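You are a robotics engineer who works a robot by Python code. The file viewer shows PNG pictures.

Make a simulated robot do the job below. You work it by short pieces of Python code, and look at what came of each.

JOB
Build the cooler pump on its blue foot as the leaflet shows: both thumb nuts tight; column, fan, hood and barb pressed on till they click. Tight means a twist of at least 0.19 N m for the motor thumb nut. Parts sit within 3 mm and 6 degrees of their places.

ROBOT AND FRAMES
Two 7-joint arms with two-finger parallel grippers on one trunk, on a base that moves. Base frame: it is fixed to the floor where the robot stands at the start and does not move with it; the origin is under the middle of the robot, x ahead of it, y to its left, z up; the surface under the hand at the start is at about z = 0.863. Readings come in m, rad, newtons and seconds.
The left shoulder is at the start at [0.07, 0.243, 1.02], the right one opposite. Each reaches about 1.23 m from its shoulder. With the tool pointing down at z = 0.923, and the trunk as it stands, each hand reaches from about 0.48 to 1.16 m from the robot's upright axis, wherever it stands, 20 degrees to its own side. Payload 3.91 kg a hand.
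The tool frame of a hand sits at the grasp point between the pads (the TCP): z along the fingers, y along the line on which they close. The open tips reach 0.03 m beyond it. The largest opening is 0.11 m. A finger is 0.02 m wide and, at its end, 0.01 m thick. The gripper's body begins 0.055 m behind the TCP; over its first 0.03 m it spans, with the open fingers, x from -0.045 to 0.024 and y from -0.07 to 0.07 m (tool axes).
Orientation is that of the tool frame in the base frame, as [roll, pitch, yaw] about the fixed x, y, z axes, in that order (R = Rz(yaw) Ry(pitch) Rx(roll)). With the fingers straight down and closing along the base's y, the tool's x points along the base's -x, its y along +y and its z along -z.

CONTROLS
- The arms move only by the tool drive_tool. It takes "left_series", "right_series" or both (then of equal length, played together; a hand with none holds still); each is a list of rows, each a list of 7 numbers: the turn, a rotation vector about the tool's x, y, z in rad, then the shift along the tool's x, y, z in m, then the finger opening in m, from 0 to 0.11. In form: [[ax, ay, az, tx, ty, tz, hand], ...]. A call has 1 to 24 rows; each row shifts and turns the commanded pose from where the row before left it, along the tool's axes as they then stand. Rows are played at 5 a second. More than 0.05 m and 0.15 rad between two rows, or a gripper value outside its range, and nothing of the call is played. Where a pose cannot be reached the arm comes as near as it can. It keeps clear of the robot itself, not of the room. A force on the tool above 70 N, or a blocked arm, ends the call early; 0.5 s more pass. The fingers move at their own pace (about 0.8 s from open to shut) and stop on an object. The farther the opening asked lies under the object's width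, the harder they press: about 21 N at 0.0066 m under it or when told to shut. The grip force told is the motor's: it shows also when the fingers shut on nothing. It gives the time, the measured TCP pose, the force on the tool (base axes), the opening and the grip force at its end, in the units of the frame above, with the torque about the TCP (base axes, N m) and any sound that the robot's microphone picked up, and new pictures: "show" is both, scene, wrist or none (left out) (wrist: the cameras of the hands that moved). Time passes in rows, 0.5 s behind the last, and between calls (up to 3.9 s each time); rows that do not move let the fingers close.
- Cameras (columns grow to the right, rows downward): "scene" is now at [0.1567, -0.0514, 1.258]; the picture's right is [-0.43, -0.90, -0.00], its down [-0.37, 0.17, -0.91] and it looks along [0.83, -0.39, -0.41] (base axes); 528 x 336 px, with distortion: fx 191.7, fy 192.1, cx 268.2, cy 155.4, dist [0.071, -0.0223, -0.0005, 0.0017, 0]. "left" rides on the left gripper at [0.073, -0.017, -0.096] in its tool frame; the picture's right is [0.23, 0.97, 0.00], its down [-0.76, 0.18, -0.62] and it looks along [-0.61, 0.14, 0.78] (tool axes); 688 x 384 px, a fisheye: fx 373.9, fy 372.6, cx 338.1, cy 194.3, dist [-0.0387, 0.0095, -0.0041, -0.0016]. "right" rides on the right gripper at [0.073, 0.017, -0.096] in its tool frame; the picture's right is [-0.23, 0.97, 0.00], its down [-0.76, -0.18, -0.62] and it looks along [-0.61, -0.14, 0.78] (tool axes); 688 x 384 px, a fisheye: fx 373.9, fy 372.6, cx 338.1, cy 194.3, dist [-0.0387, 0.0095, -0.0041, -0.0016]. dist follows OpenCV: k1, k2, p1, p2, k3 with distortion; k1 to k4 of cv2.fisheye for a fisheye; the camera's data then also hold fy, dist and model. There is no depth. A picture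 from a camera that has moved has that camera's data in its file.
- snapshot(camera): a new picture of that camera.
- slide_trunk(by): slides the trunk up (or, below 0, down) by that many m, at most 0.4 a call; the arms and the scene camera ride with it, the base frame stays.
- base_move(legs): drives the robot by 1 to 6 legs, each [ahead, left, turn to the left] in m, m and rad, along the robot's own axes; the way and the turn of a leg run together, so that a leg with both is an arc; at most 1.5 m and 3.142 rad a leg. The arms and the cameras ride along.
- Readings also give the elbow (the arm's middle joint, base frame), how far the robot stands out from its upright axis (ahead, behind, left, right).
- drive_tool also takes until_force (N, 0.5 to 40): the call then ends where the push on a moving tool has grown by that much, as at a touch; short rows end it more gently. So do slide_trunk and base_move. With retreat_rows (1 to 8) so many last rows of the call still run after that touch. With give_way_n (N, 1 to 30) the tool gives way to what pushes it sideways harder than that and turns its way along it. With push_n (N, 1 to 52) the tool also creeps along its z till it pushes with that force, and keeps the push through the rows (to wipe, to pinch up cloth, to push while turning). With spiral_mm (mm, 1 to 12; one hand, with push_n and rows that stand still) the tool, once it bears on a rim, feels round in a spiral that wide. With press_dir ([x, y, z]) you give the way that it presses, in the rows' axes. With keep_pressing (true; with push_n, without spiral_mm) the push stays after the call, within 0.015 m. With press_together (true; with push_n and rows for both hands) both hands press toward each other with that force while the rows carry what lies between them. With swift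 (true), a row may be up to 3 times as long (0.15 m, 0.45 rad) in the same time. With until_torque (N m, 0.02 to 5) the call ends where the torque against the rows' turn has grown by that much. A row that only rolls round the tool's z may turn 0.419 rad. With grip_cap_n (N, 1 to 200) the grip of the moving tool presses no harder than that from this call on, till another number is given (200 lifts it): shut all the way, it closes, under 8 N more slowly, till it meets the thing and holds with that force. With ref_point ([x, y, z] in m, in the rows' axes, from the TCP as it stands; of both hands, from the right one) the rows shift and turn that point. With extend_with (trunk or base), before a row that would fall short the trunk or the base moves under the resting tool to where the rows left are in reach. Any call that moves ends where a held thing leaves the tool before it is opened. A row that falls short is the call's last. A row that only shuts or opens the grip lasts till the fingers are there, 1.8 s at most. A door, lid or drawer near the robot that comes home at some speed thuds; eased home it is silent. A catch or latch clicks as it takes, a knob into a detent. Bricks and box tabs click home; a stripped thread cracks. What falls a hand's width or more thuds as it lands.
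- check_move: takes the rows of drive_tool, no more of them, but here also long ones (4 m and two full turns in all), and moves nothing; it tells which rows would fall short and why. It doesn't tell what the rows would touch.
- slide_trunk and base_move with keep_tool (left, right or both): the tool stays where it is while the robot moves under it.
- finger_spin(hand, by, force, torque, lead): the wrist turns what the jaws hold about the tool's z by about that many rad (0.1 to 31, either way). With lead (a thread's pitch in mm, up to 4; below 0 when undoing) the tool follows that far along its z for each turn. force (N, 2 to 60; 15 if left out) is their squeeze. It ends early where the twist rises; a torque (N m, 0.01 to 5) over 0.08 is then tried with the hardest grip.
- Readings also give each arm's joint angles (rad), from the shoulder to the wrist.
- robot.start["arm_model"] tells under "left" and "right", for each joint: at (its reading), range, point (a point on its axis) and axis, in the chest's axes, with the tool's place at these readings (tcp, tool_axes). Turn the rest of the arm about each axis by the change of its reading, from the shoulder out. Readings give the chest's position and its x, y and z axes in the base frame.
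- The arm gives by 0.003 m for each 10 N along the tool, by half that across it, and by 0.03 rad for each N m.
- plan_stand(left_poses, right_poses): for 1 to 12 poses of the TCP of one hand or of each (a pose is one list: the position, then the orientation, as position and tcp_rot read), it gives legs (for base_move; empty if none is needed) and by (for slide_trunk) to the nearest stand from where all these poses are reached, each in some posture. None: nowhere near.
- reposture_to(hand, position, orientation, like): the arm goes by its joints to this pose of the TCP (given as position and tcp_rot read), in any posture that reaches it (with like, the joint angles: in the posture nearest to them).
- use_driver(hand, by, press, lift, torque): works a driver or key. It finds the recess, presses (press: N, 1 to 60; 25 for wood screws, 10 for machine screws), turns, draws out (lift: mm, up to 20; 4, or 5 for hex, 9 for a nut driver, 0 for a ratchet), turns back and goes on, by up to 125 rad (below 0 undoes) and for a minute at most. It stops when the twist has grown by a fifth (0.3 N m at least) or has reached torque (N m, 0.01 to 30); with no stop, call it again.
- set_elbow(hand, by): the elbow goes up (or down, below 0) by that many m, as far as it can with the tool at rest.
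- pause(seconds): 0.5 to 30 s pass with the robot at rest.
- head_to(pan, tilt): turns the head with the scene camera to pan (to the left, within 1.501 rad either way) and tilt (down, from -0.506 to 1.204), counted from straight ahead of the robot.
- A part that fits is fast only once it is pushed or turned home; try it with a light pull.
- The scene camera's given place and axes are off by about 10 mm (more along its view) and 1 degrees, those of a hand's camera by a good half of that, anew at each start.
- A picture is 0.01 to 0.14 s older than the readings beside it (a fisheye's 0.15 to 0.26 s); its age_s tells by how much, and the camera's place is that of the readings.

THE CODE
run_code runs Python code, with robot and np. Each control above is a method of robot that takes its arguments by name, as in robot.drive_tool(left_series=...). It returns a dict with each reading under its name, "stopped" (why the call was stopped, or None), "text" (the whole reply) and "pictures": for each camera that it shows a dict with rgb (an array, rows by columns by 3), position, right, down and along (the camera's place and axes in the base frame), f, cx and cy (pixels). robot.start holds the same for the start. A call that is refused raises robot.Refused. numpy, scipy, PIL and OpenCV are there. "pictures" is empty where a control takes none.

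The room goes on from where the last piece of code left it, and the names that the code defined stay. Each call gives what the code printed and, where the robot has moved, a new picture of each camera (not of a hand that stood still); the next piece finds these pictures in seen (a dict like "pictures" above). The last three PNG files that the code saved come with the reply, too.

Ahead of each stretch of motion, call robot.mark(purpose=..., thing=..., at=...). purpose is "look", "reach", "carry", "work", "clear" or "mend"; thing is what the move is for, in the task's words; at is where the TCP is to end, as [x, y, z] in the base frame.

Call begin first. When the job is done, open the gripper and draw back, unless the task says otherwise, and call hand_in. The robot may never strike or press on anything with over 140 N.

Request:
begin()

```text
The code runs in /workdir/runs/start0.
time_s: 0.0
left_position: [0.9007, -0.0055, 1.2163]
left_tcp_rot: [3.14, 0.0, 3.141]
left_ft_force: [0.0, -1.0, -0.3]
left_torque: [-0.01, 0.01, -0.01]
left_width: 0.1101
left_grip_force: 0.0
left_joint angles: [1.887, 0.215, -1.3, 1.03, -1.468, 2.005, -2.26]
left_elbow: [0.5759, 0.3202, 1.1951]
right_position: [0.5597, -0.6894, 1.1516]
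right_tcp_rot: [3.141, 0.0, -3.141]
right_ft_force: [0.1, -0.6, -0.5]
right_torque: [0.0, 0.0, -0.02]
right_width: 0.11
right_grip_force: 0.1
right_joint angles: [0.145, 1.857, 0.23, 1.735, 1.923, -1.876, 0.232]
right_elbow: [0.0832, -0.7607, 1.1858]
trunk travel left (down, up): [-0.465, 0.475]
robot x, y, heading: [-0.0018, 0.0002, 0.004]
stands out: [0.968, 0.27, 0.412, 0.848]
chest position: [0.0086, -0.0049, 1.0194]
chest axes: [[1.0, 0.0, -0.0085], [0.0, 1.0, 0.0045], [0.0085, -0.0045, 1.0]]
head pan, tilt: [-0.445, 0.408]
at 0 s; pictures: scene, right, left
```

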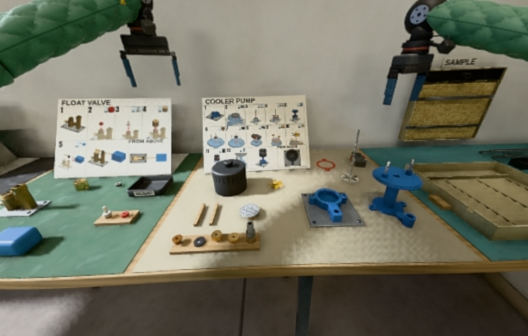

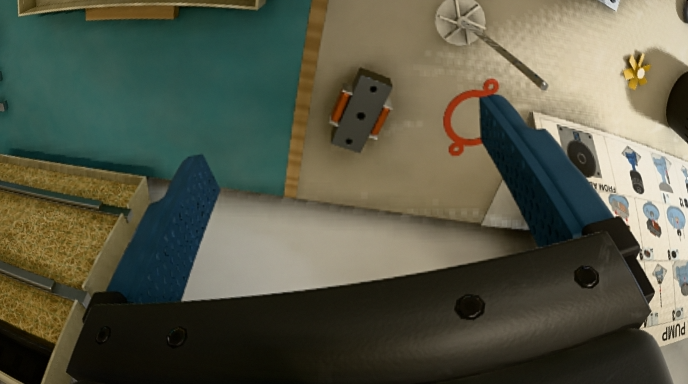

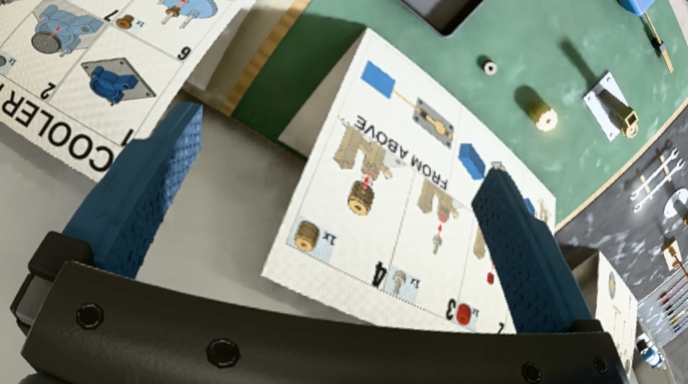

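```python
from PIL import Image
import cv2, json
print(robot.start.keys())
for k,v in robot.start['pictures'].items():
    print(k,{a:b for a,b in v.items() if a!='rgb'})
print(robot.start['arm_model'])
def save(a,name,s=1,box=None):
    if box is not None: a=a[box[1]:box[3],box[0]:box[2]]
    im=Image.fromarray(a); im=im.resize((int(im.width*s),int(im.height*s)),Image.LANCZOS); im.save(name)
save(robot.start['pictures']['scene']['rgb'],'a.png',4.5,(150,80,450,280))
save(robot.start['pictures']['right']['rgb'][::-1,::-1],'b.png',2)
```

```text
dict_keys(['stopped', 'text', 'time_s', 'left_position', 'left_tcp_rot', 'left_ft_force', 'left_torque', 'left_width', 'left_grip_force', 'left_joint angles', 'left_elbow', 'right_position', 'right_tcp_rot', 'right_ft_force', 'right_torque', 'right_width', 'right_grip_force', 'right_joint angles', 'right_elbow', 'trunk travel left (down, up)', 'robot x, y, heading', 'stands out', 'chest position', 'chest axes', 'head pan, tilt', 'pictures', 'arm_model'])
scene {'position': array([ 0.1567, -0.0514,  1.258 ]), 'right': array([-4.301e-01, -9.028e-01, -4.000e-04]), 'down': array([-0.3661,  0.1748, -0.914 ]), 'along': array([ 0.8253, -0.3929, -0.4057]), 'f': 191.7, 'cx': 268.2, 'cy': 155.4, 'fy': 192.1, 'dist': array([ 0.071 , -0.0223, -0.0005,  0.0017,  0.    ]), 'model': 'radial', 'age_s': 0.022}
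right {'position': array([ 0.4865, -0.6737,  1.2471]), 'right': array([ 0.226 ,  0.9741, -0.0011]), 'down': array([ 0.7621, -0.1761,  0.623 ]), 'along': array([ 0.6067, -0.1416, -0.7823]), 'f': 373.9, 'cx': 338.1, 'cy': 194.3, 'fy': 372.6, 'dist': array([-0.0387,  0.0095, -0.0041, -0.0016]), 'model': 'fisheye', 'age_s': 0.194}
left {'position': array([ 0.831 , -0.0258,  1.3115]), 'right': array([-0.2279,  0.9737,  0.0025]), 'down': array([0.7608, 0.1763, 0.6245]), 'along': array([ 0.6077,  0.1442, -0.781 ]), 'f': 373.9, 'cx': 338.1, 'cy': 194.3, 'fy': 372.6, 'dist': array([-0.0387,  0.0095, -0.0041, -0.0016]), 'model': 'fisheye', 'age_s': 0.246}
{'left': {'at': [1.88757, 0.21398, -1.30097, 1.02974, -1.4673, 2.00626, -2.26055], 'range': [[-1.15192, 2.96706], [-0.40143, 2.56563], [-2.56563, 2.56563], [0.03491, 2.51327], [-2.86234, 2.86234], [-2.00713, 2.00713], [-3.00197, 3.00197]], 'point': [[0.0613, 0.1605, 0.0005], [0.0614, 0.2471, 0.0002], [0.2116, 0.2818, 0.0507], [0.5662, 0.3278, 0.1804], [0.6846, 0.2414, 0.2539], [0.8782, 0.0051, 0.4021], [0.8791, 0.0047, 0.3471]], 'axis': [[0.0, -1.0, 0.0045], [-0.3195, 0.0043, 0.9476], [-0.926, -0.2138, -0.3113], [0.3616, -0.2645, -0.894], [-0.5702, 0.696, -0.4365], [0.7711, 0.6367, 0.0079], [-0.0165, 0.0075, 0.9998]], 'slides': [False, False, False, False, False, False, False], 'tcp': [0.8813, 0.0037, 0.2121], 'tool_axes': [[-0.9999, -0.0005, -0.0165], [-0.0004, 1.0, -0.0075], [0.0165, -0.0075, -0.9998]]}, 'right': {'at': [0.14539, 1.8579, 0.22951, 1.73503, 1.92388, -1.87553, 0.23161], 'range': [[-1.15192, 2.96706], [-0.40143, 2.56563], [-2.56563, 2.56563], [0.03491, 2.51327], [-2.86234, 2.86234], [-2.00713, 2.00713], [-3.00197, 3.00197]], 'point': [[0.0613, -0.1513, 0.0019], [0.0613, -0.2379, 0.0023], [0.0543, -0.3933, 0.0484],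 [0.0723, -0.7534, 0.1695], [0.2239, -0.7527, 0.2322], [0.5374, -0.6774, 0.3385], [0.5383, -0.6779, 0.2835]], 'axis': [[0.0, -1.0, 0.0045], [-0.9882, -0.0007, -0.1532], [-0.0434, -0.9578, 0.2841], [-0.3679, 0.2797, 0.8868], [0.9234, 0.2218, 0.3132], [0.2296, -0.9732, 0.0123], [0.0163, -0.0087, -0.9998]], 'slides': [False, False, False, False, False, False, False], 'tcp': [0.5405, -0.679, 0.1485], 'tool_axes': [[-0.9999, -0.0002, -0.0163], [-0.0001, 1.0, -0.0087], [0.0163, -0.0087, -0.9998]]}}
at 0 s; pictures: a.png, b.png
```

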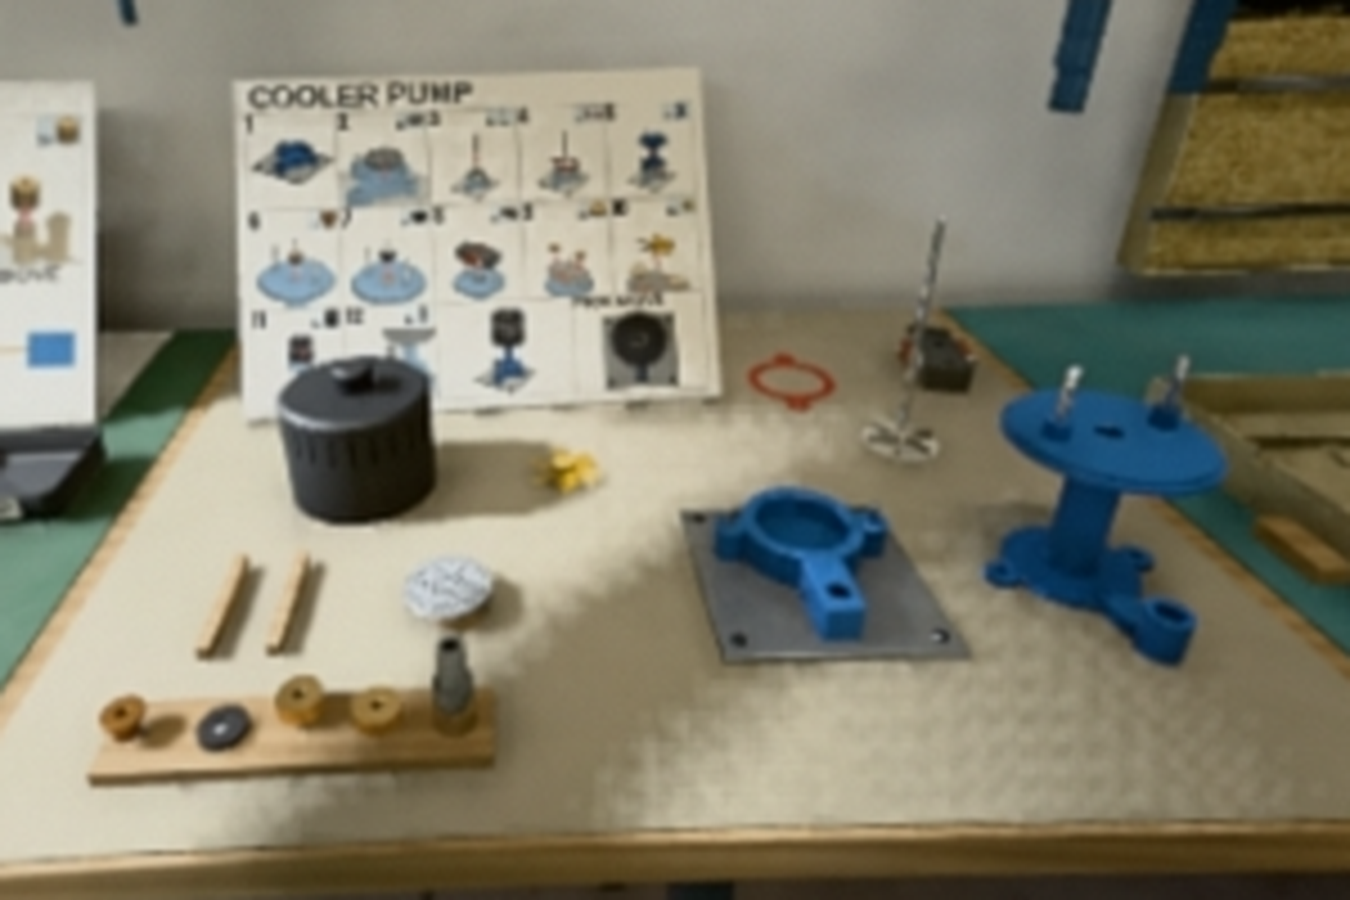

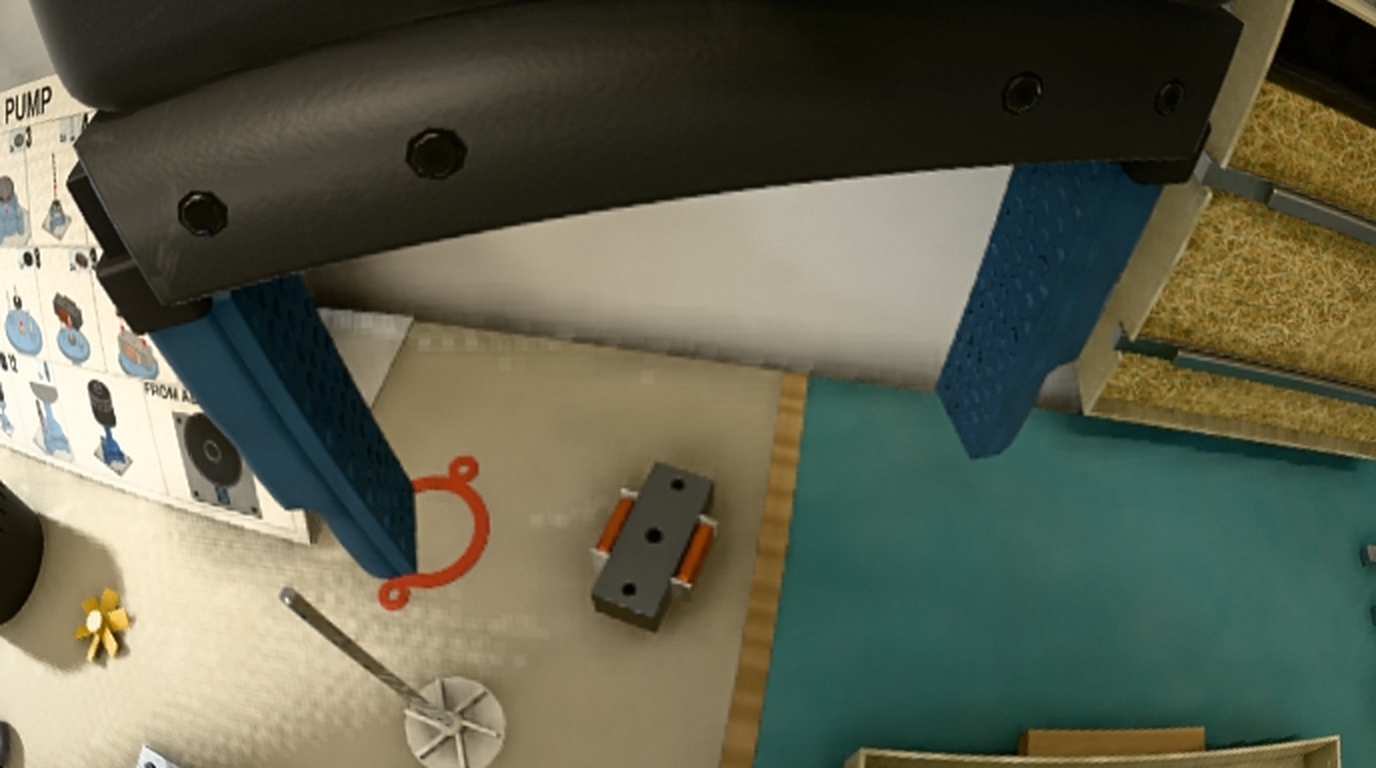

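```python
from scipy.spatial.transform import Rotation as Rot, Slerp
np.set_printoptions(precision=4,suppress=True,linewidth=150)
def KD(c):
    return np.array([[c['f'],0,c['cx']],[0,c.get('fy',c['f']),c['cy']],[0,0,1.]]),np.array(c['dist'],float)
def Rc(c):
    M=np.array([c['right'],c['down'],c['along']],float).T
    u,s,vt=np.linalg.svd(M); return u@vt
def rays(c,uv):
    uv=np.array(uv,float).reshape(-1,1,2);K,D=KD(c)
    if c['model']=='fisheye': n=cv2.fisheye.undistortPoints(uv,K,D)
    else: n=cv2.undistortPoints(uv,K,D)
    n=n.reshape(-1,2); d=np.c_[n,np.ones(len(n))]@Rc(c).T
    return d/np.linalg.norm(d,axis=1)[:,None]
def onz(c,uv,z):
    d=rays(c,uv);p=np.array(c['position']);t=(z-p[2])/d[:,2]
    return (p+d*t[:,None]).squeeze()
def proj(c,P):
    P=np.array(P,float).reshape(-1,3);q=(P-c['position'])@Rc(c);K,D=KD(c)
    if c['model']=='fisheye':
        r=np.hypot(q[:,0],q[:,1]);th=np.arctan2(r,q[:,2]);td=th*(1+D[0]*th**2+D[1]*th**4+D[2]*th**6+D[3]*th**8)
        s=td/np.maximum(r,1e-12);x=q[:,0]*s;y=q[:,1]*s
    else:
        x=q[:,0]/q[:,2];y=q[:,1]/q[:,2];r2=x*x+y*y;k=1+D[0]*r2+D[1]*r2**2+D[4]*r2**3
        x,y=x*k+2*D[2]*x*y+D[3]*(r2+2*x*x),y*k+D[2]*(r2+2*y*y)+2*D[3]*x*y
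    return np.c_[K[0,0]*x+K[0,2],K[1,1]*y+K[1,2]].squeeze()
def tri(obs):
    A=np.zeros((3,3));b=np.zeros(3)
    for c,uv in obs:
        d=rays(c,uv)[0];M=np.eye(3)-np.outer(d,d);A+=M;b+=M@c['position']
    P=np.linalg.solve(A,b)
    return P,[np.round(proj(c,P)-uv,1) for c,uv in obs]
S0=robot.start['pictures']['scene'];R0=robot.start['pictures']['right'];L0=robot.start['pictures']['left']
def z2(u,v): return (150+u/4.5-0.4,80+v/4.5-0.4)
for n,(u,v) in dict(leafBL=(245,425),leafBR=(722,398),hood=(360,490),fan=(568,475),gasket=(792,380),imp=(902,445),motor=(938,370),foot=(800,540),col=(1075,580),strainer=(450,595),rail1=(225,605),rail2=(290,605),bush=(125,735),washer=(224,730),nut1=(300,715),nut2=(377,715),barb=(452,720),edgeL=(0,865),edgeR=(1340,825),plate1=(682,510),plate2=(724,660),plate3=(970,657)).items():
    print(n,onz(S0,z2(u,v),0.863))
print(onz(R0,[(460,21),(471,118),(361,116),(637,72)],0.863))
print(tri([(S0,z2(902,443)),(R0,(460,21))]),tri([(S0,z2(941,218)),(R0,(545,86))]),tri([(S0,z2(722,398)),(R0,(533,113))]),tri([(S0,z2(568,470)),(R0,(637,72))]))
```

```text
leafBL [ 0.9031 -0.1121  0.863 ]
leafBR [ 0.757  -0.5413  0.863 ]
hood [ 0.7527 -0.179   0.863 ]
fan [ 0.6994 -0.3414  0.863 ]
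gasket [ 0.759  -0.6292  0.863 ]
imp [ 0.6182 -0.629   0.863 ]
motor [ 0.7137 -0.7792  0.863 ]
foot [ 0.5495 -0.4558  0.863 ]
col [ 0.4385 -0.5944  0.863 ]
strainer [ 0.603 -0.201  0.863]
rail1 [ 0.6595 -0.0635  0.863 ]
rail2 [ 0.6404 -0.102   0.863 ]
bush [ 0.5755 -0.0011  0.863 ]
washer [ 0.5546 -0.05    0.863 ]
nut1 [ 0.5463 -0.0897  0.863 ]
nut2 [ 0.527  -0.1289  0.863 ]
barb [ 0.5052 -0.166   0.863 ]
edgeL [0.5214 0.0534 0.863 ]
edgeR [ 0.2671 -0.5382  0.863 ]
plate1 [ 0.6174 -0.3989  0.863 ]
plate2 [ 0.4765 -0.3324  0.863 ]
plate3 [ 0.4171 -0.4699  0.863 ]
[[ 0.5853 -0.5653  0.863 ]
 [ 0.7063 -0.5623  0.863 ]
 [ 0.6785 -0.6918  0.863 ]
 [ 0.668  -0.2986  0.863 ]]
(array([ 0.5758, -0.5759,  0.9009]), [array([0.1, 0. ]), array([0.2, 0.2])]) (array([ 0.5754, -0.5767,  1.0805]), [array([1.5, 1.4]), array([6.5, 9.9])]) (array([ 0.6943, -0.4936,  0.9004]), [array([0.6, 0.7]), array([1.7, 2.7])]) (array([ 0.6585, -0.3227,  0.8922]), [array([0.8, 1. ]), array([1.9, 2.9])])
at 0 s; pictures: none, as the robot has not moved
```

```python
print(tri([(S0,z2(236,83)),(L0,(98,183))]))
print(tri([(S0,z2(96,82)),(L0,(262,275))]))
print(tri([(S0,z2(98,425)),(L0,(367,28))]))
print(onz(S0,z2(245,425),0.895),onz(S0,z2(722,398),0.895))
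save(L0['rgb'][::-1,::-1],'a.png',2)
save(S0['rgb'],'b.png',3)
help(robot.drive_tool)
print([a for a in dir(robot) if not a.startswith('_')])
```

```text
(array([ 0.9836, -0.1522,  1.1511]), [array([-0.9,  0.8]), array([-6.3,  1.4])])
(array([ 1.0362, -0.0392,  1.1526]), [array([-2.3,  0.2]), array([-11.6,  -1.6])])
(array([0.9174, 0.0167, 0.8861]), [array([-3.7,  0.4]), array([-10.7,  -2.7])])
[ 0.8427 -0.1072  0.895 ] [ 0.7084 -0.5016  0.895 ]
Help on function call in module __main__:

call(**given)

['Refused', 'start']
at 0 s; pictures: a.png, b.png
```

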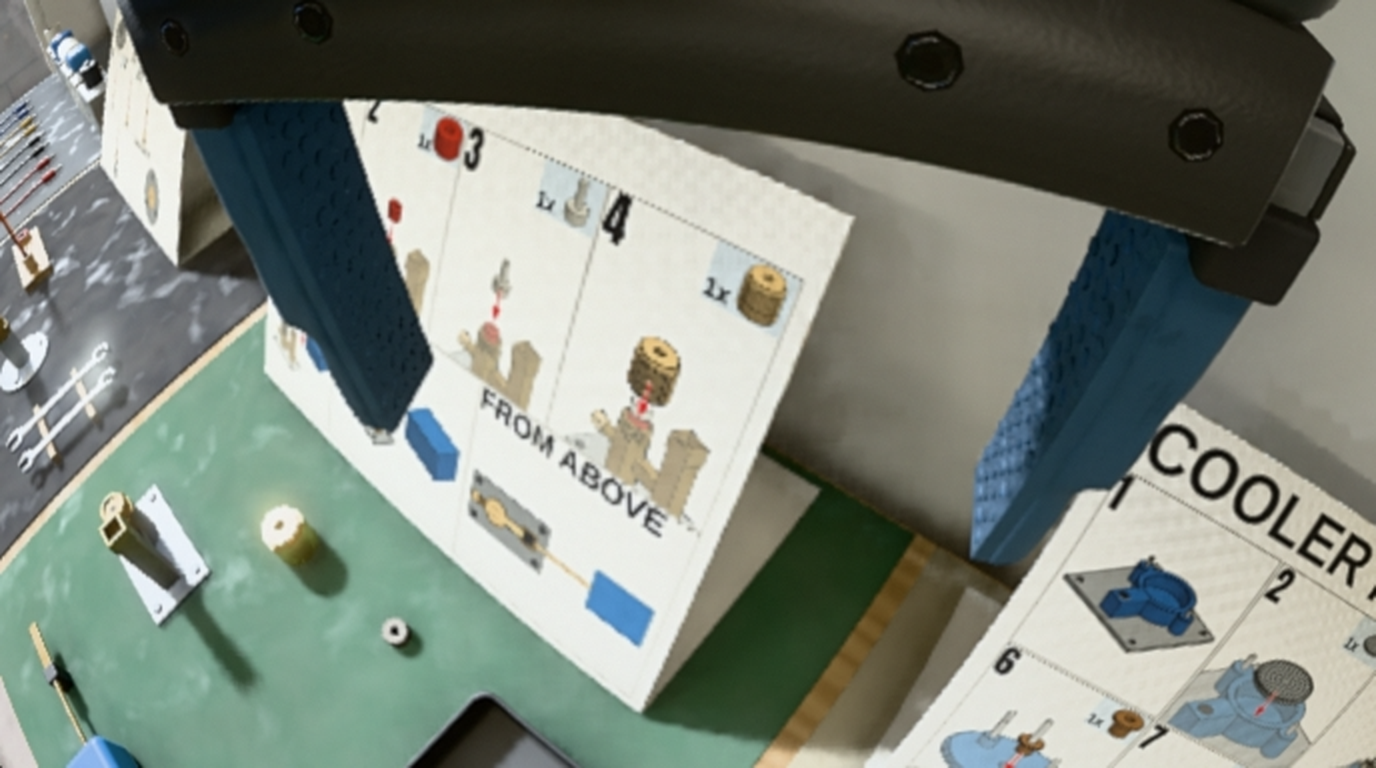

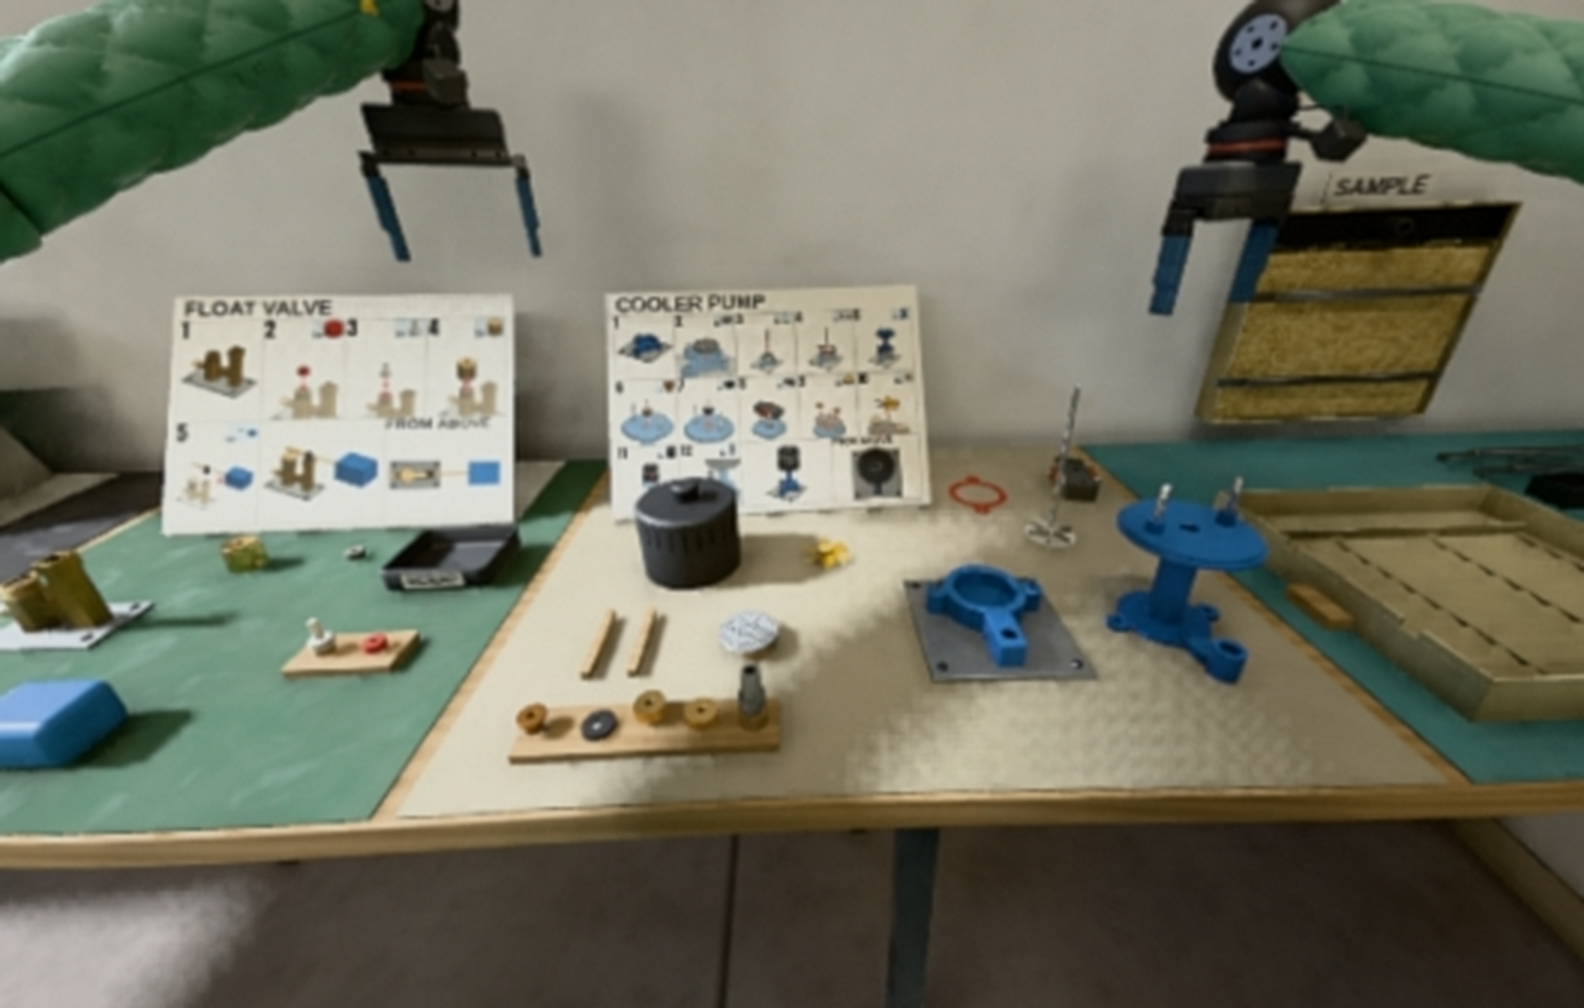

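```python
D0=np.diag([-1.,1,-1])
def Rz(a): return Rot.from_rotvec([0,0,a]).as_matrix()
def Ry(a): return Rot.from_rotvec([0,a,0]).as_matrix()
def Rx(a): return Rot.from_rotvec([a,0,0]).as_matrix()
def ori(yaw,pitch=0,spin=0): return Rz(yaw)@Ry(-pitch)@Rz(spin)@D0
last=dict(robot.start); PICS=[]
W={'left':0.11,'right':0.11}
def pose(h,r=None):
    r=r or last
    return np.array(r[h+'_position'],float),Rot.from_euler('xyz',r[h+'_tcp_rot']).as_matrix()
def keep(r):
    for k,v in r.items():
        if k!='pictures': last[k]=v
    for k,c in r.get('pictures',{}).items():
        c=dict(c);c['cam']=k
        if k!='scene': c['tp'],c['tR']=pose(k); c['w']=last[k+'_width']
        c['id']=len(PICS);PICS.append(c)
    return r
keep(robot.start)
def snap(cam):
    keep(robot.snapshot(camera=cam)); return PICS[-1]
def rep(r,h):
    print('t',r.get('time_s'),'stop:',r.get('stopped'),h,np.array(r[h+'_position']),np.array(r[h+'_tcp_rot']),'F',r[h+'_ft_force'],'T',r[h+'_torque'],'w',r[h+'_width'],'g',r[h+'_grip_force'])
    known=set(robot.start.keys())
    for k in r:
        if k not in known: print('   ',k,':',r[k])
def path_rows(p0,R0_,w0,wps,v=0.04,av=0.12,n=None,blend=0.03):
    # wps: list of (p,R,w); smooth path through them, eased at both ends
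    P=[p0]+[np.array(w[0],float) for w in wps];Rs=[R0_]+[w[1] for w in wps];Ws=[w0]+[w[2] for w in wps]
    L=[max(np.linalg.norm(P[i+1]-P[i])/v,Rot.from_matrix(Rs[i].T@Rs[i+1]).magnitude()/av,1e-3) for i in range(len(wps))]
    S=np.r_[0,np.cumsum(L)];T=S[-1]
    if n is None: n=int(np.ceil(T+ (1.5 if T>1 else 0)))
    wt=np.ones(n)
    if n>=5: wt[0]=wt[-1]=0.45;wt[1]=wt[-2]=0.85
    elif n>=3: wt[0]=wt[-1]=0.6
    s=np.minimum(np.cumsum(wt)/wt.sum()*T,T)
    sl=Slerp(S,Rot.from_matrix(np.array(Rs)));P=np.array(P)
    rows=[];p,R=p0,R0_
    for si in s:
        q=np.array([np.interp(si,S,P[:,k]) for k in range(3)]);Q=sl(si).as_matrix()
        rows.append([*Rot.from_matrix(R.T@Q).as_rotvec(),*(R.T@(q-p)),float(np.clip(np.interp(si,S,Ws),0,0.11))]);p,R=q,Q
    return [[float(x) for x in r] for r in rows]
def mk(h,wps,**k):
    p,R=pose(h);out=[];w=W[h]
    for x in wps:
        x=list(x)+[None]*(3-len(x))
        R1=x[1] if x[1] is not None else (out[-1][1] if out else R)
        w=x[2] if x[2] is not None else w
        out.append((x[0],R1,w))
    return path_rows(p,R,W[h],out,**k)
def drive(rows,quiet=False,**kw):
    # rows: dict hand->rows
    n=max(len(v) for v in rows.values())
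    for h in rows: rows[h]=rows[h]+[[0,0,0,0,0,0,rows[h][-1][6]]]*(n-len(rows[h]))
    for i in range(0,n,24):
        r=keep(robot.drive_tool(**{h+'_series':v[i:i+24] for h,v in rows.items()},**kw))
        for h,v in rows.items(): W[h]=v[i:i+24][-1][6]
        if r['stopped']: break
    if not quiet:
        for h in rows: rep(r,h)
    return r
def go(h,wps,v=0.04,av=0.12,n=None,**kw):
    return drive({h:mk(h,wps,v=v,av=av,n=n)},**kw)
def chk(h,wps):
    rows=mk(h,wps); 
    if len(rows)>24: rows=mk(h,wps,n=24)
    print(robot.check_move(**{h+'_series':rows})['text'])
def mark(p,t,at): robot.mark(purpose=p,thing=t,at=[float(x) for x in at])
CAMT={'left':np.array([0.073,-0.017,-0.096]),'right':np.array([0.073,0.017,-0.096])}
Ra=ori(-0.406,np.radians(30),-0.23); pa=np.array([0.665,-0.15,1.17])-Ra@CAMT['left']
print(pa); chk('left',[(pa,Ra)])
```

```text
[ 0.7687 -0.1947  1.1243]
every row is in reach
at 0 s; pictures: scene
```

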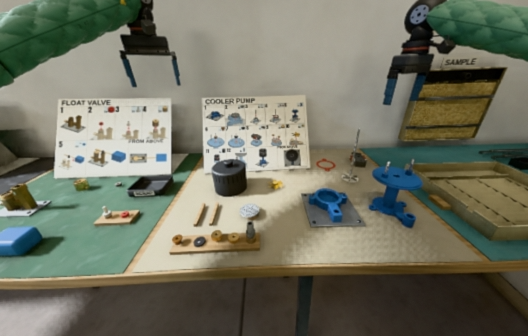

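```python
Ra=ori(-0.406,np.radians(30),-0.23); pa=np.array([0.645,-0.185,1.17])-Ra@CAMT['left']
mark('look','leaflet',pa)
r=go('left',[(pa,Ra)]); print(r['text'])
def avg(cam,n=4):
    cs=[snap(cam) for i in range(n)]
    c=cs[-1]; c['rgb']=np.mean([x['rgb'].astype(float) for x in cs],0).round().astype(np.uint8)
    del PICS[-n:]; c['id']=len(PICS); PICS.append(c); print(cam,'pic',c['id'])
    return c
c=avg('left'); print(last['time_s'])
save(c['rgb'][::-1,::-1],'a.png',2.5)
```

```text
t 3.1 stop: None left [ 0.7485 -0.2293  1.1266] [3.008 0.507 2.472] F [-0.6, -0.6, 0.0] T [0.0, -0.02, 0.01] w 0.1101 g 0.1
    left joints allow a turn about the tool's z of : [0.698, -5.411]
time_s: 3.1
left_position: [0.7485, -0.2293, 1.1266]
left_tcp_rot: [3.008, 0.507, 2.472]
left_ft_force: [-0.6, -0.6, 0.0]
left_torque: [0.0, -0.02, 0.01]
left_width: 0.1101
left_grip_force: 0.1
left_joint angles: [1.946, 0.176, -1.485, 1.611, -1.658, 1.443, -2.3]
left_elbow: [0.5681, 0.3053, 1.2171]
right_position: [0.5595, -0.6894, 1.1517]
right_tcp_rot: [3.139, -0.002, -3.141]
right_ft_force: [0.3, -0.7, -0.1]
right_torque: [-0.01, -0.02, 0.01]
right_width: 0.11
right_grip_force: 0.1
right_joint angles: [0.14, 1.862, 0.232, 1.733, 1.927, -1.873, 0.232]
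right_elbow: [0.083, -0.758, 1.1859]
left joints allow a turn about the tool's z of: [0.698, -5.411]
trunk travel left (down, up): [-0.465, 0.475]
robot x, y, heading: [-0.0018, 0.0002, 0.004]
stands out: [0.806, 0.27, 0.366, 0.848]
chest position: [0.0079, -0.0049, 1.0177]
chest axes: [[1.0, 0.0, -0.0077], [0.0001, 1.0, 0.0052], [0.0077, -0.0052, 1.0]]
head pan, tilt: [-0.445, 0.408]
left pic 3
3.1
at 3 s; pictures: scene, left, a.png
```

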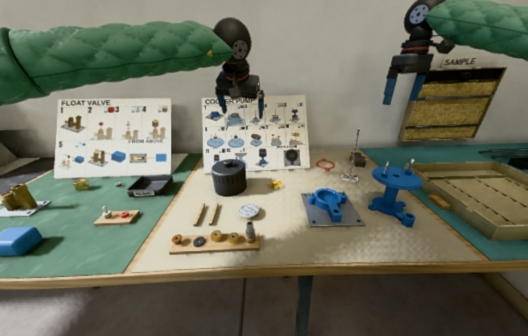

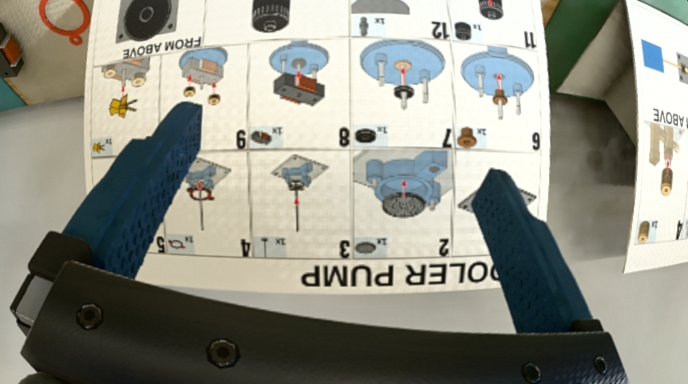

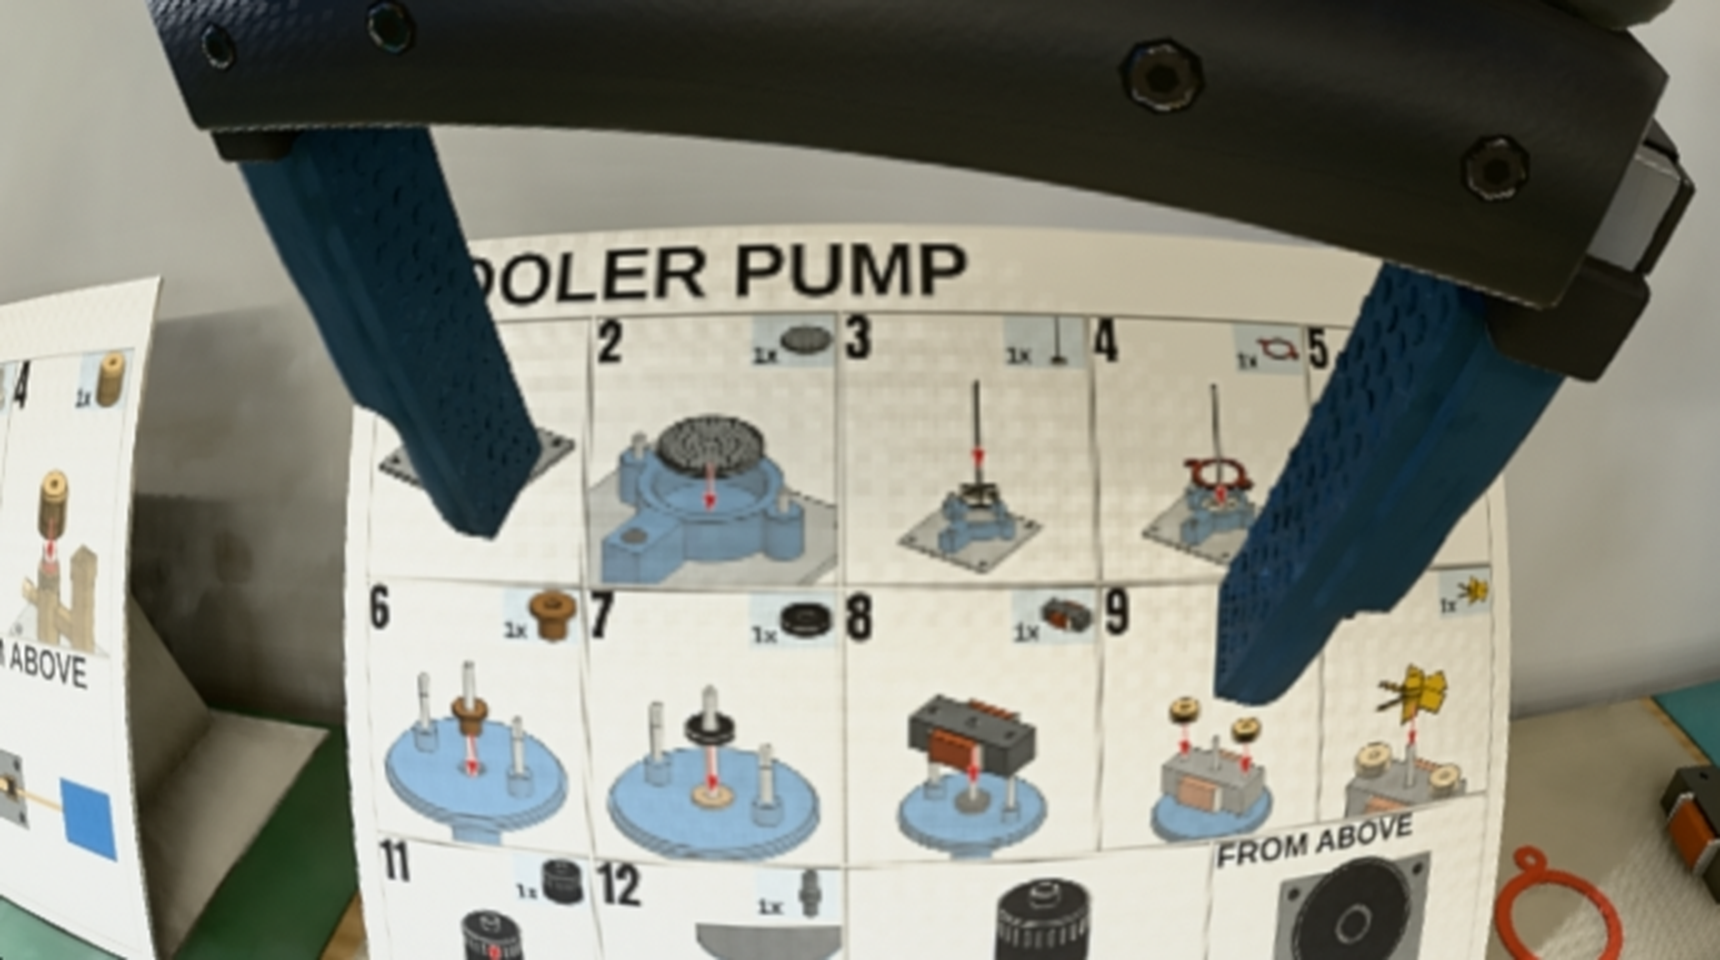

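```python
save(PICS[3]['rgb'][::-1,::-1],'a.png',4,(220,120,620,384))
Rb=ori(-0.46,np.radians(17),-0.23); pb=np.array([0.585,-0.215,1.14])-Rb@CAMT['left']
print(pb)
mark('look','leaflet',pb)
r=go('left',[(pb,Rb)])
c=avg('left')
save(c['rgb'][::-1,::-1],'b.png',2.5)
```

```text
[ 0.6743 -0.2594  1.0701]
t 4.4 stop: None left [ 0.6759 -0.2614  1.0689] [3.068 0.295 2.441] F [1.0, -1.0, 0.3] T [-0.02, 0.0, 0.02] w 0.1101 g 0.0
    left joints allow a turn about the tool's z of : [0.698, -5.934]
left pic 4
at 4 s; pictures: scene, left, a.png, b.png
```

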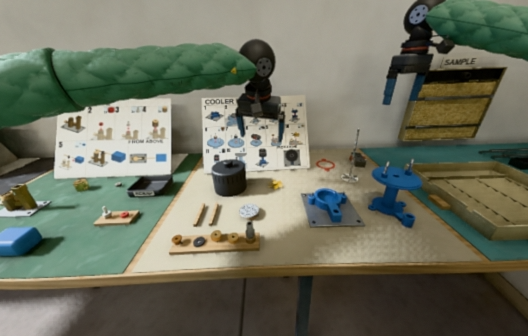

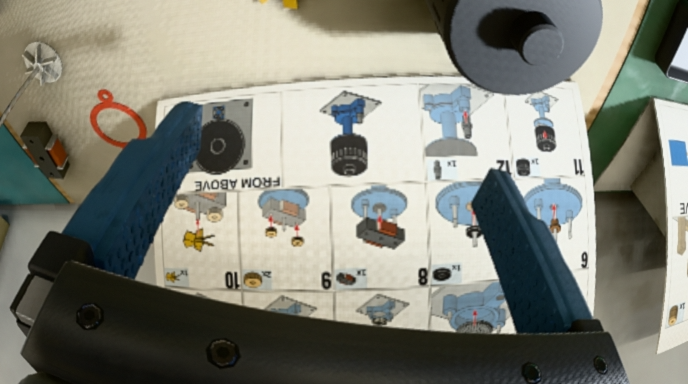

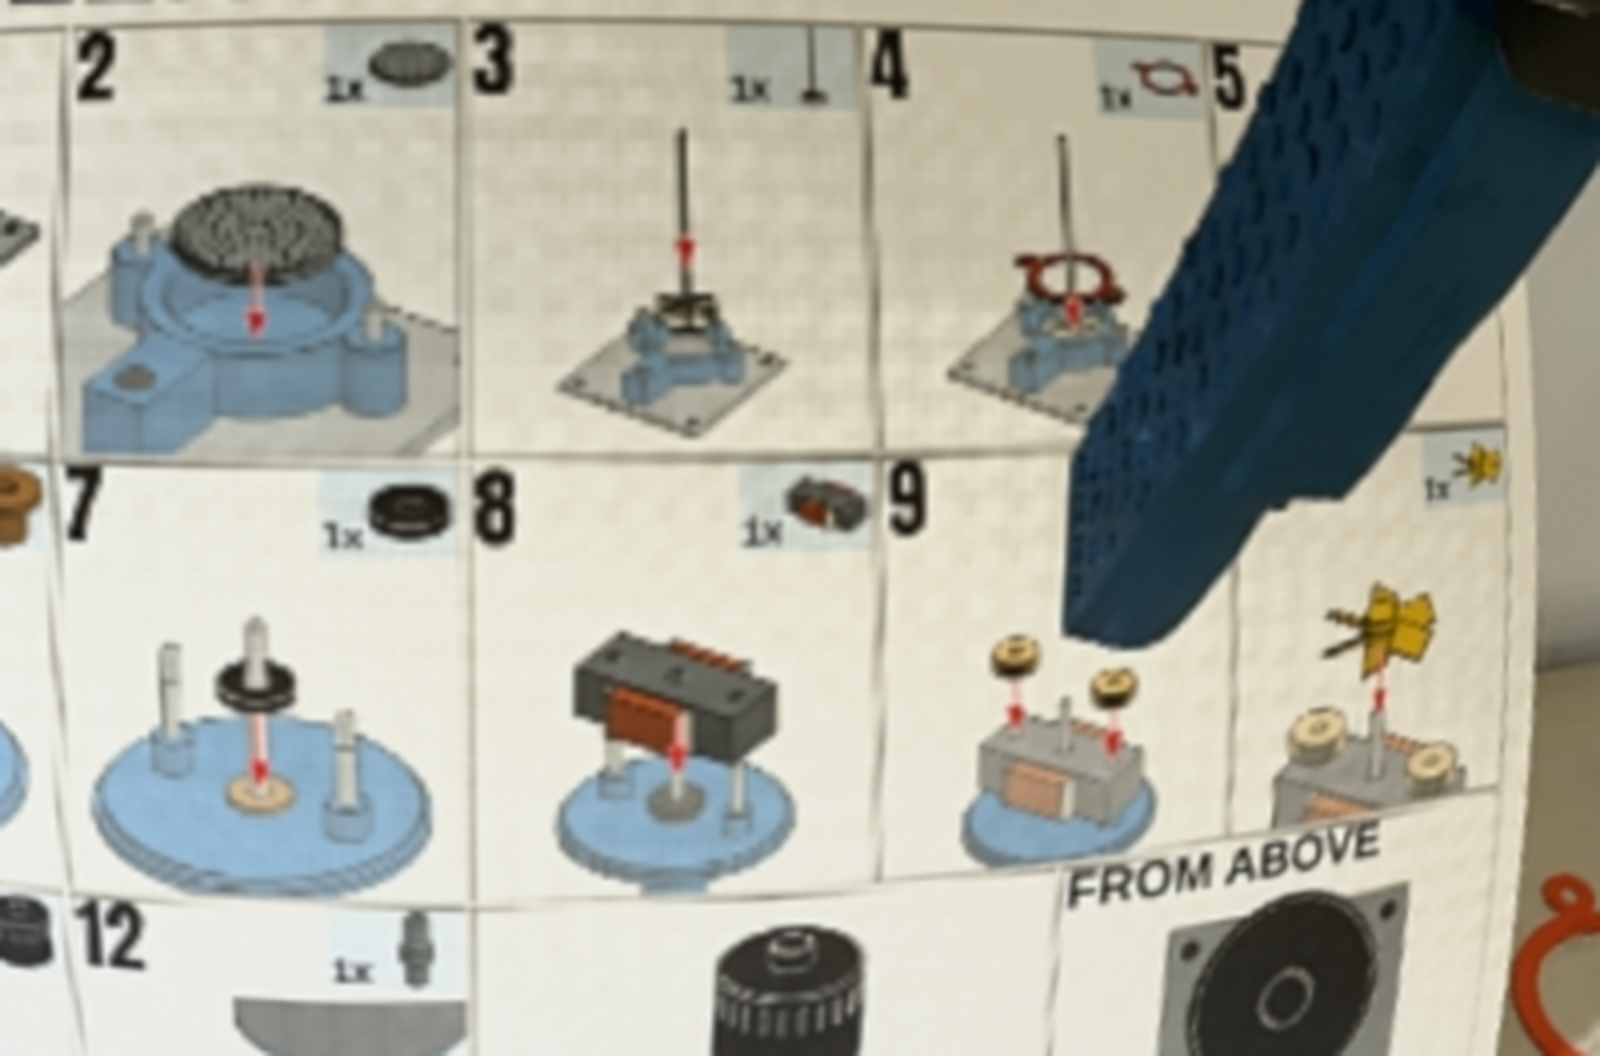

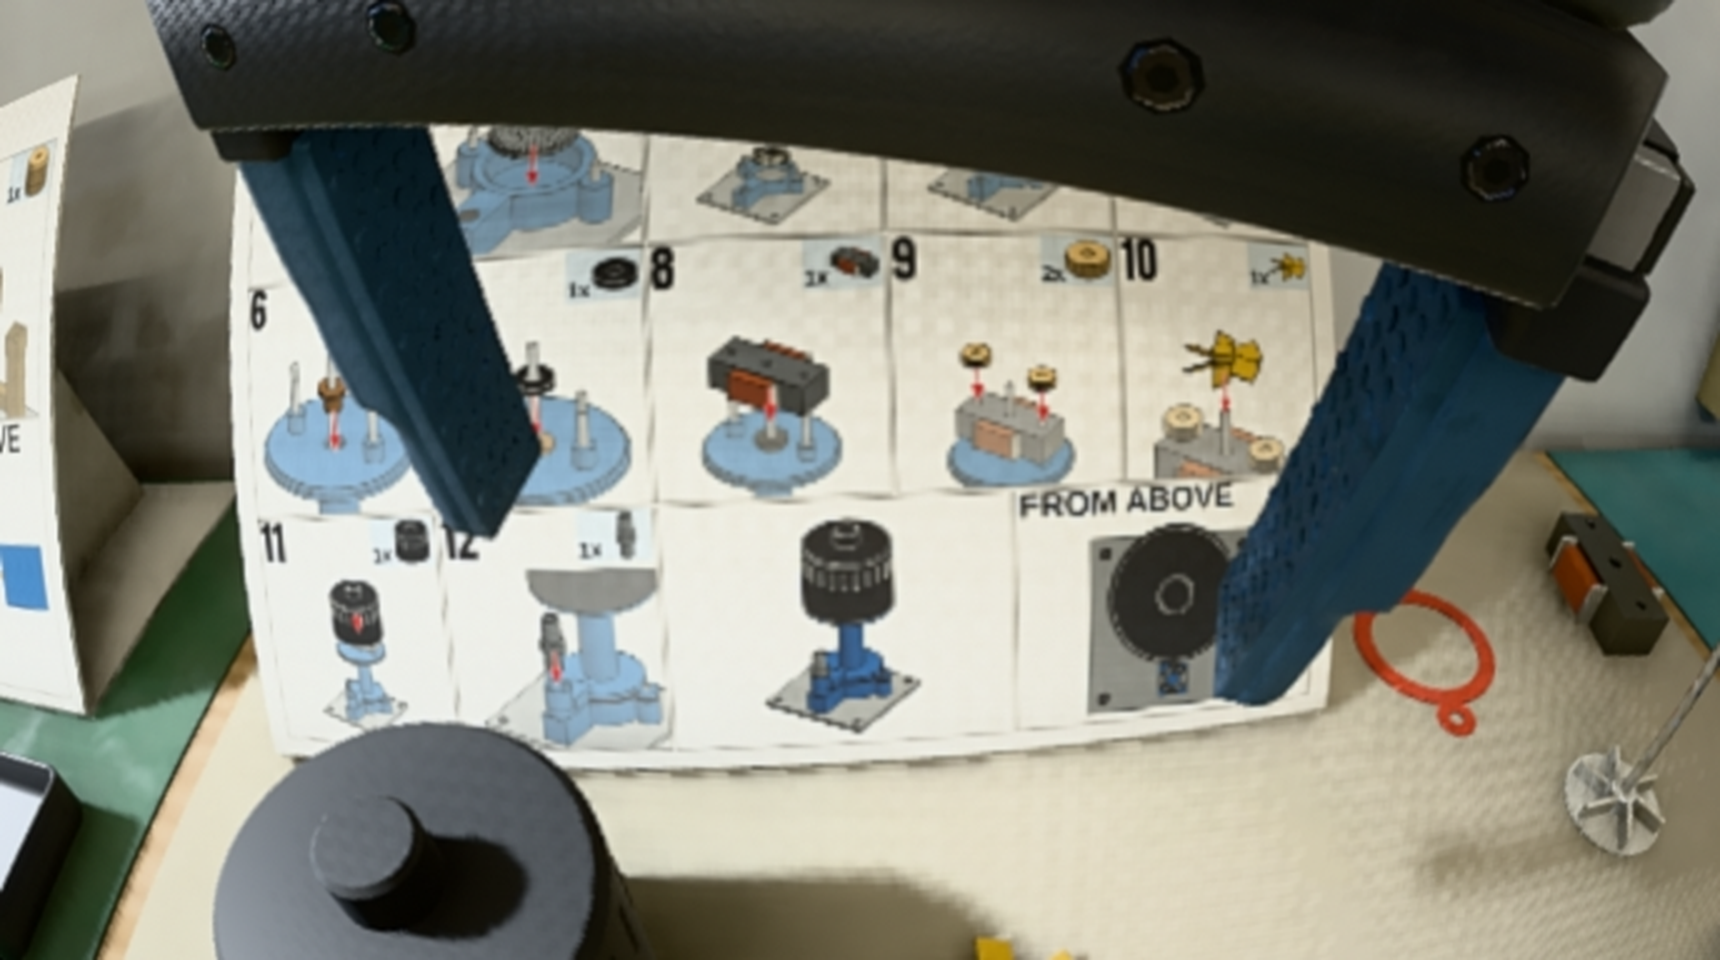

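```python
r=robot.snapshot(camera='left'); print(r.keys(), r['text']); print({k:v for k,v in r['pictures']['left'].items() if k!='rgb'})
print({k:v for k,v in PICS[4].items() if k!='rgb'})
Rb=ori(-0.62); pb=np.array([0.515,-0.185,1.09])
chk('left',[(pb,Rb)])
```

```text
dict_keys(['stopped', 'text', 'taken', 'pictures']) taken
{'position': array([ 0.585 , -0.2193,  1.1391]), 'right': array([0.4445, 0.8958, 0.0035]), 'down': array([ 0.5011, -0.2518,  0.8279]), 'along': array([ 0.7425, -0.3663, -0.5609]), 'f': 373.9, 'cx': 338.1, 'cy': 194.3, 'fy': 372.6, 'dist': array([-0.0387,  0.0095, -0.0041, -0.0016]), 'model': 'fisheye', 'age_s': 0.239}
{'position': array([ 0.585 , -0.2193,  1.1391]), 'right': array([0.4445, 0.8958, 0.0035]), 'down': array([ 0.5011, -0.2518,  0.8279]), 'along': array([ 0.7425, -0.3663, -0.5609]), 'f': 373.9, 'cx': 338.1, 'cy': 194.3, 'fy': 372.6, 'dist': array([-0.0387,  0.0095, -0.0041, -0.0016]), 'model': 'fisheye', 'age_s': 0.239, 'cam': 'left', 'tp': array([ 0.6759, -0.2614,  1.0689]), 'tR': array([[-0.7314,  0.6266,  0.2691],
       [ 0.6168,  0.7762, -0.1307],
       [-0.2907,  0.0704, -0.9542]]), 'w': 0.1101, 'id': 4}
every row is in reach
at 4 s; pictures: scene
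```

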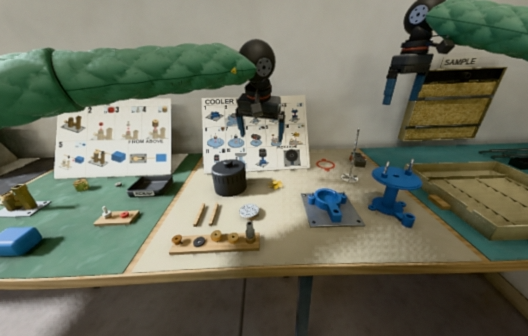

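```python
Rb=ori(-0.62); pb=np.array([0.525,-0.19,1.07])
mark('reach','strainer',[0.57,-0.19,0.93])
r=go('left',[(pb,Rb)])
c=avg('left')
save(c['rgb'][::-1,::-1],'b.png',2.5)
```

```text
t 6.1 stop: None left [ 0.5264 -0.1881  1.0718] [-3.133 -0.001  2.525] F [0.9, 0.1, 0.3] T [0.03, 0.04, 0.03] w 0.1101 g 0.1
    left joints allow a turn about the tool's z of : [1.047, -6.109]
left pic 5
at 6 s; pictures: scene, left, b.png
```

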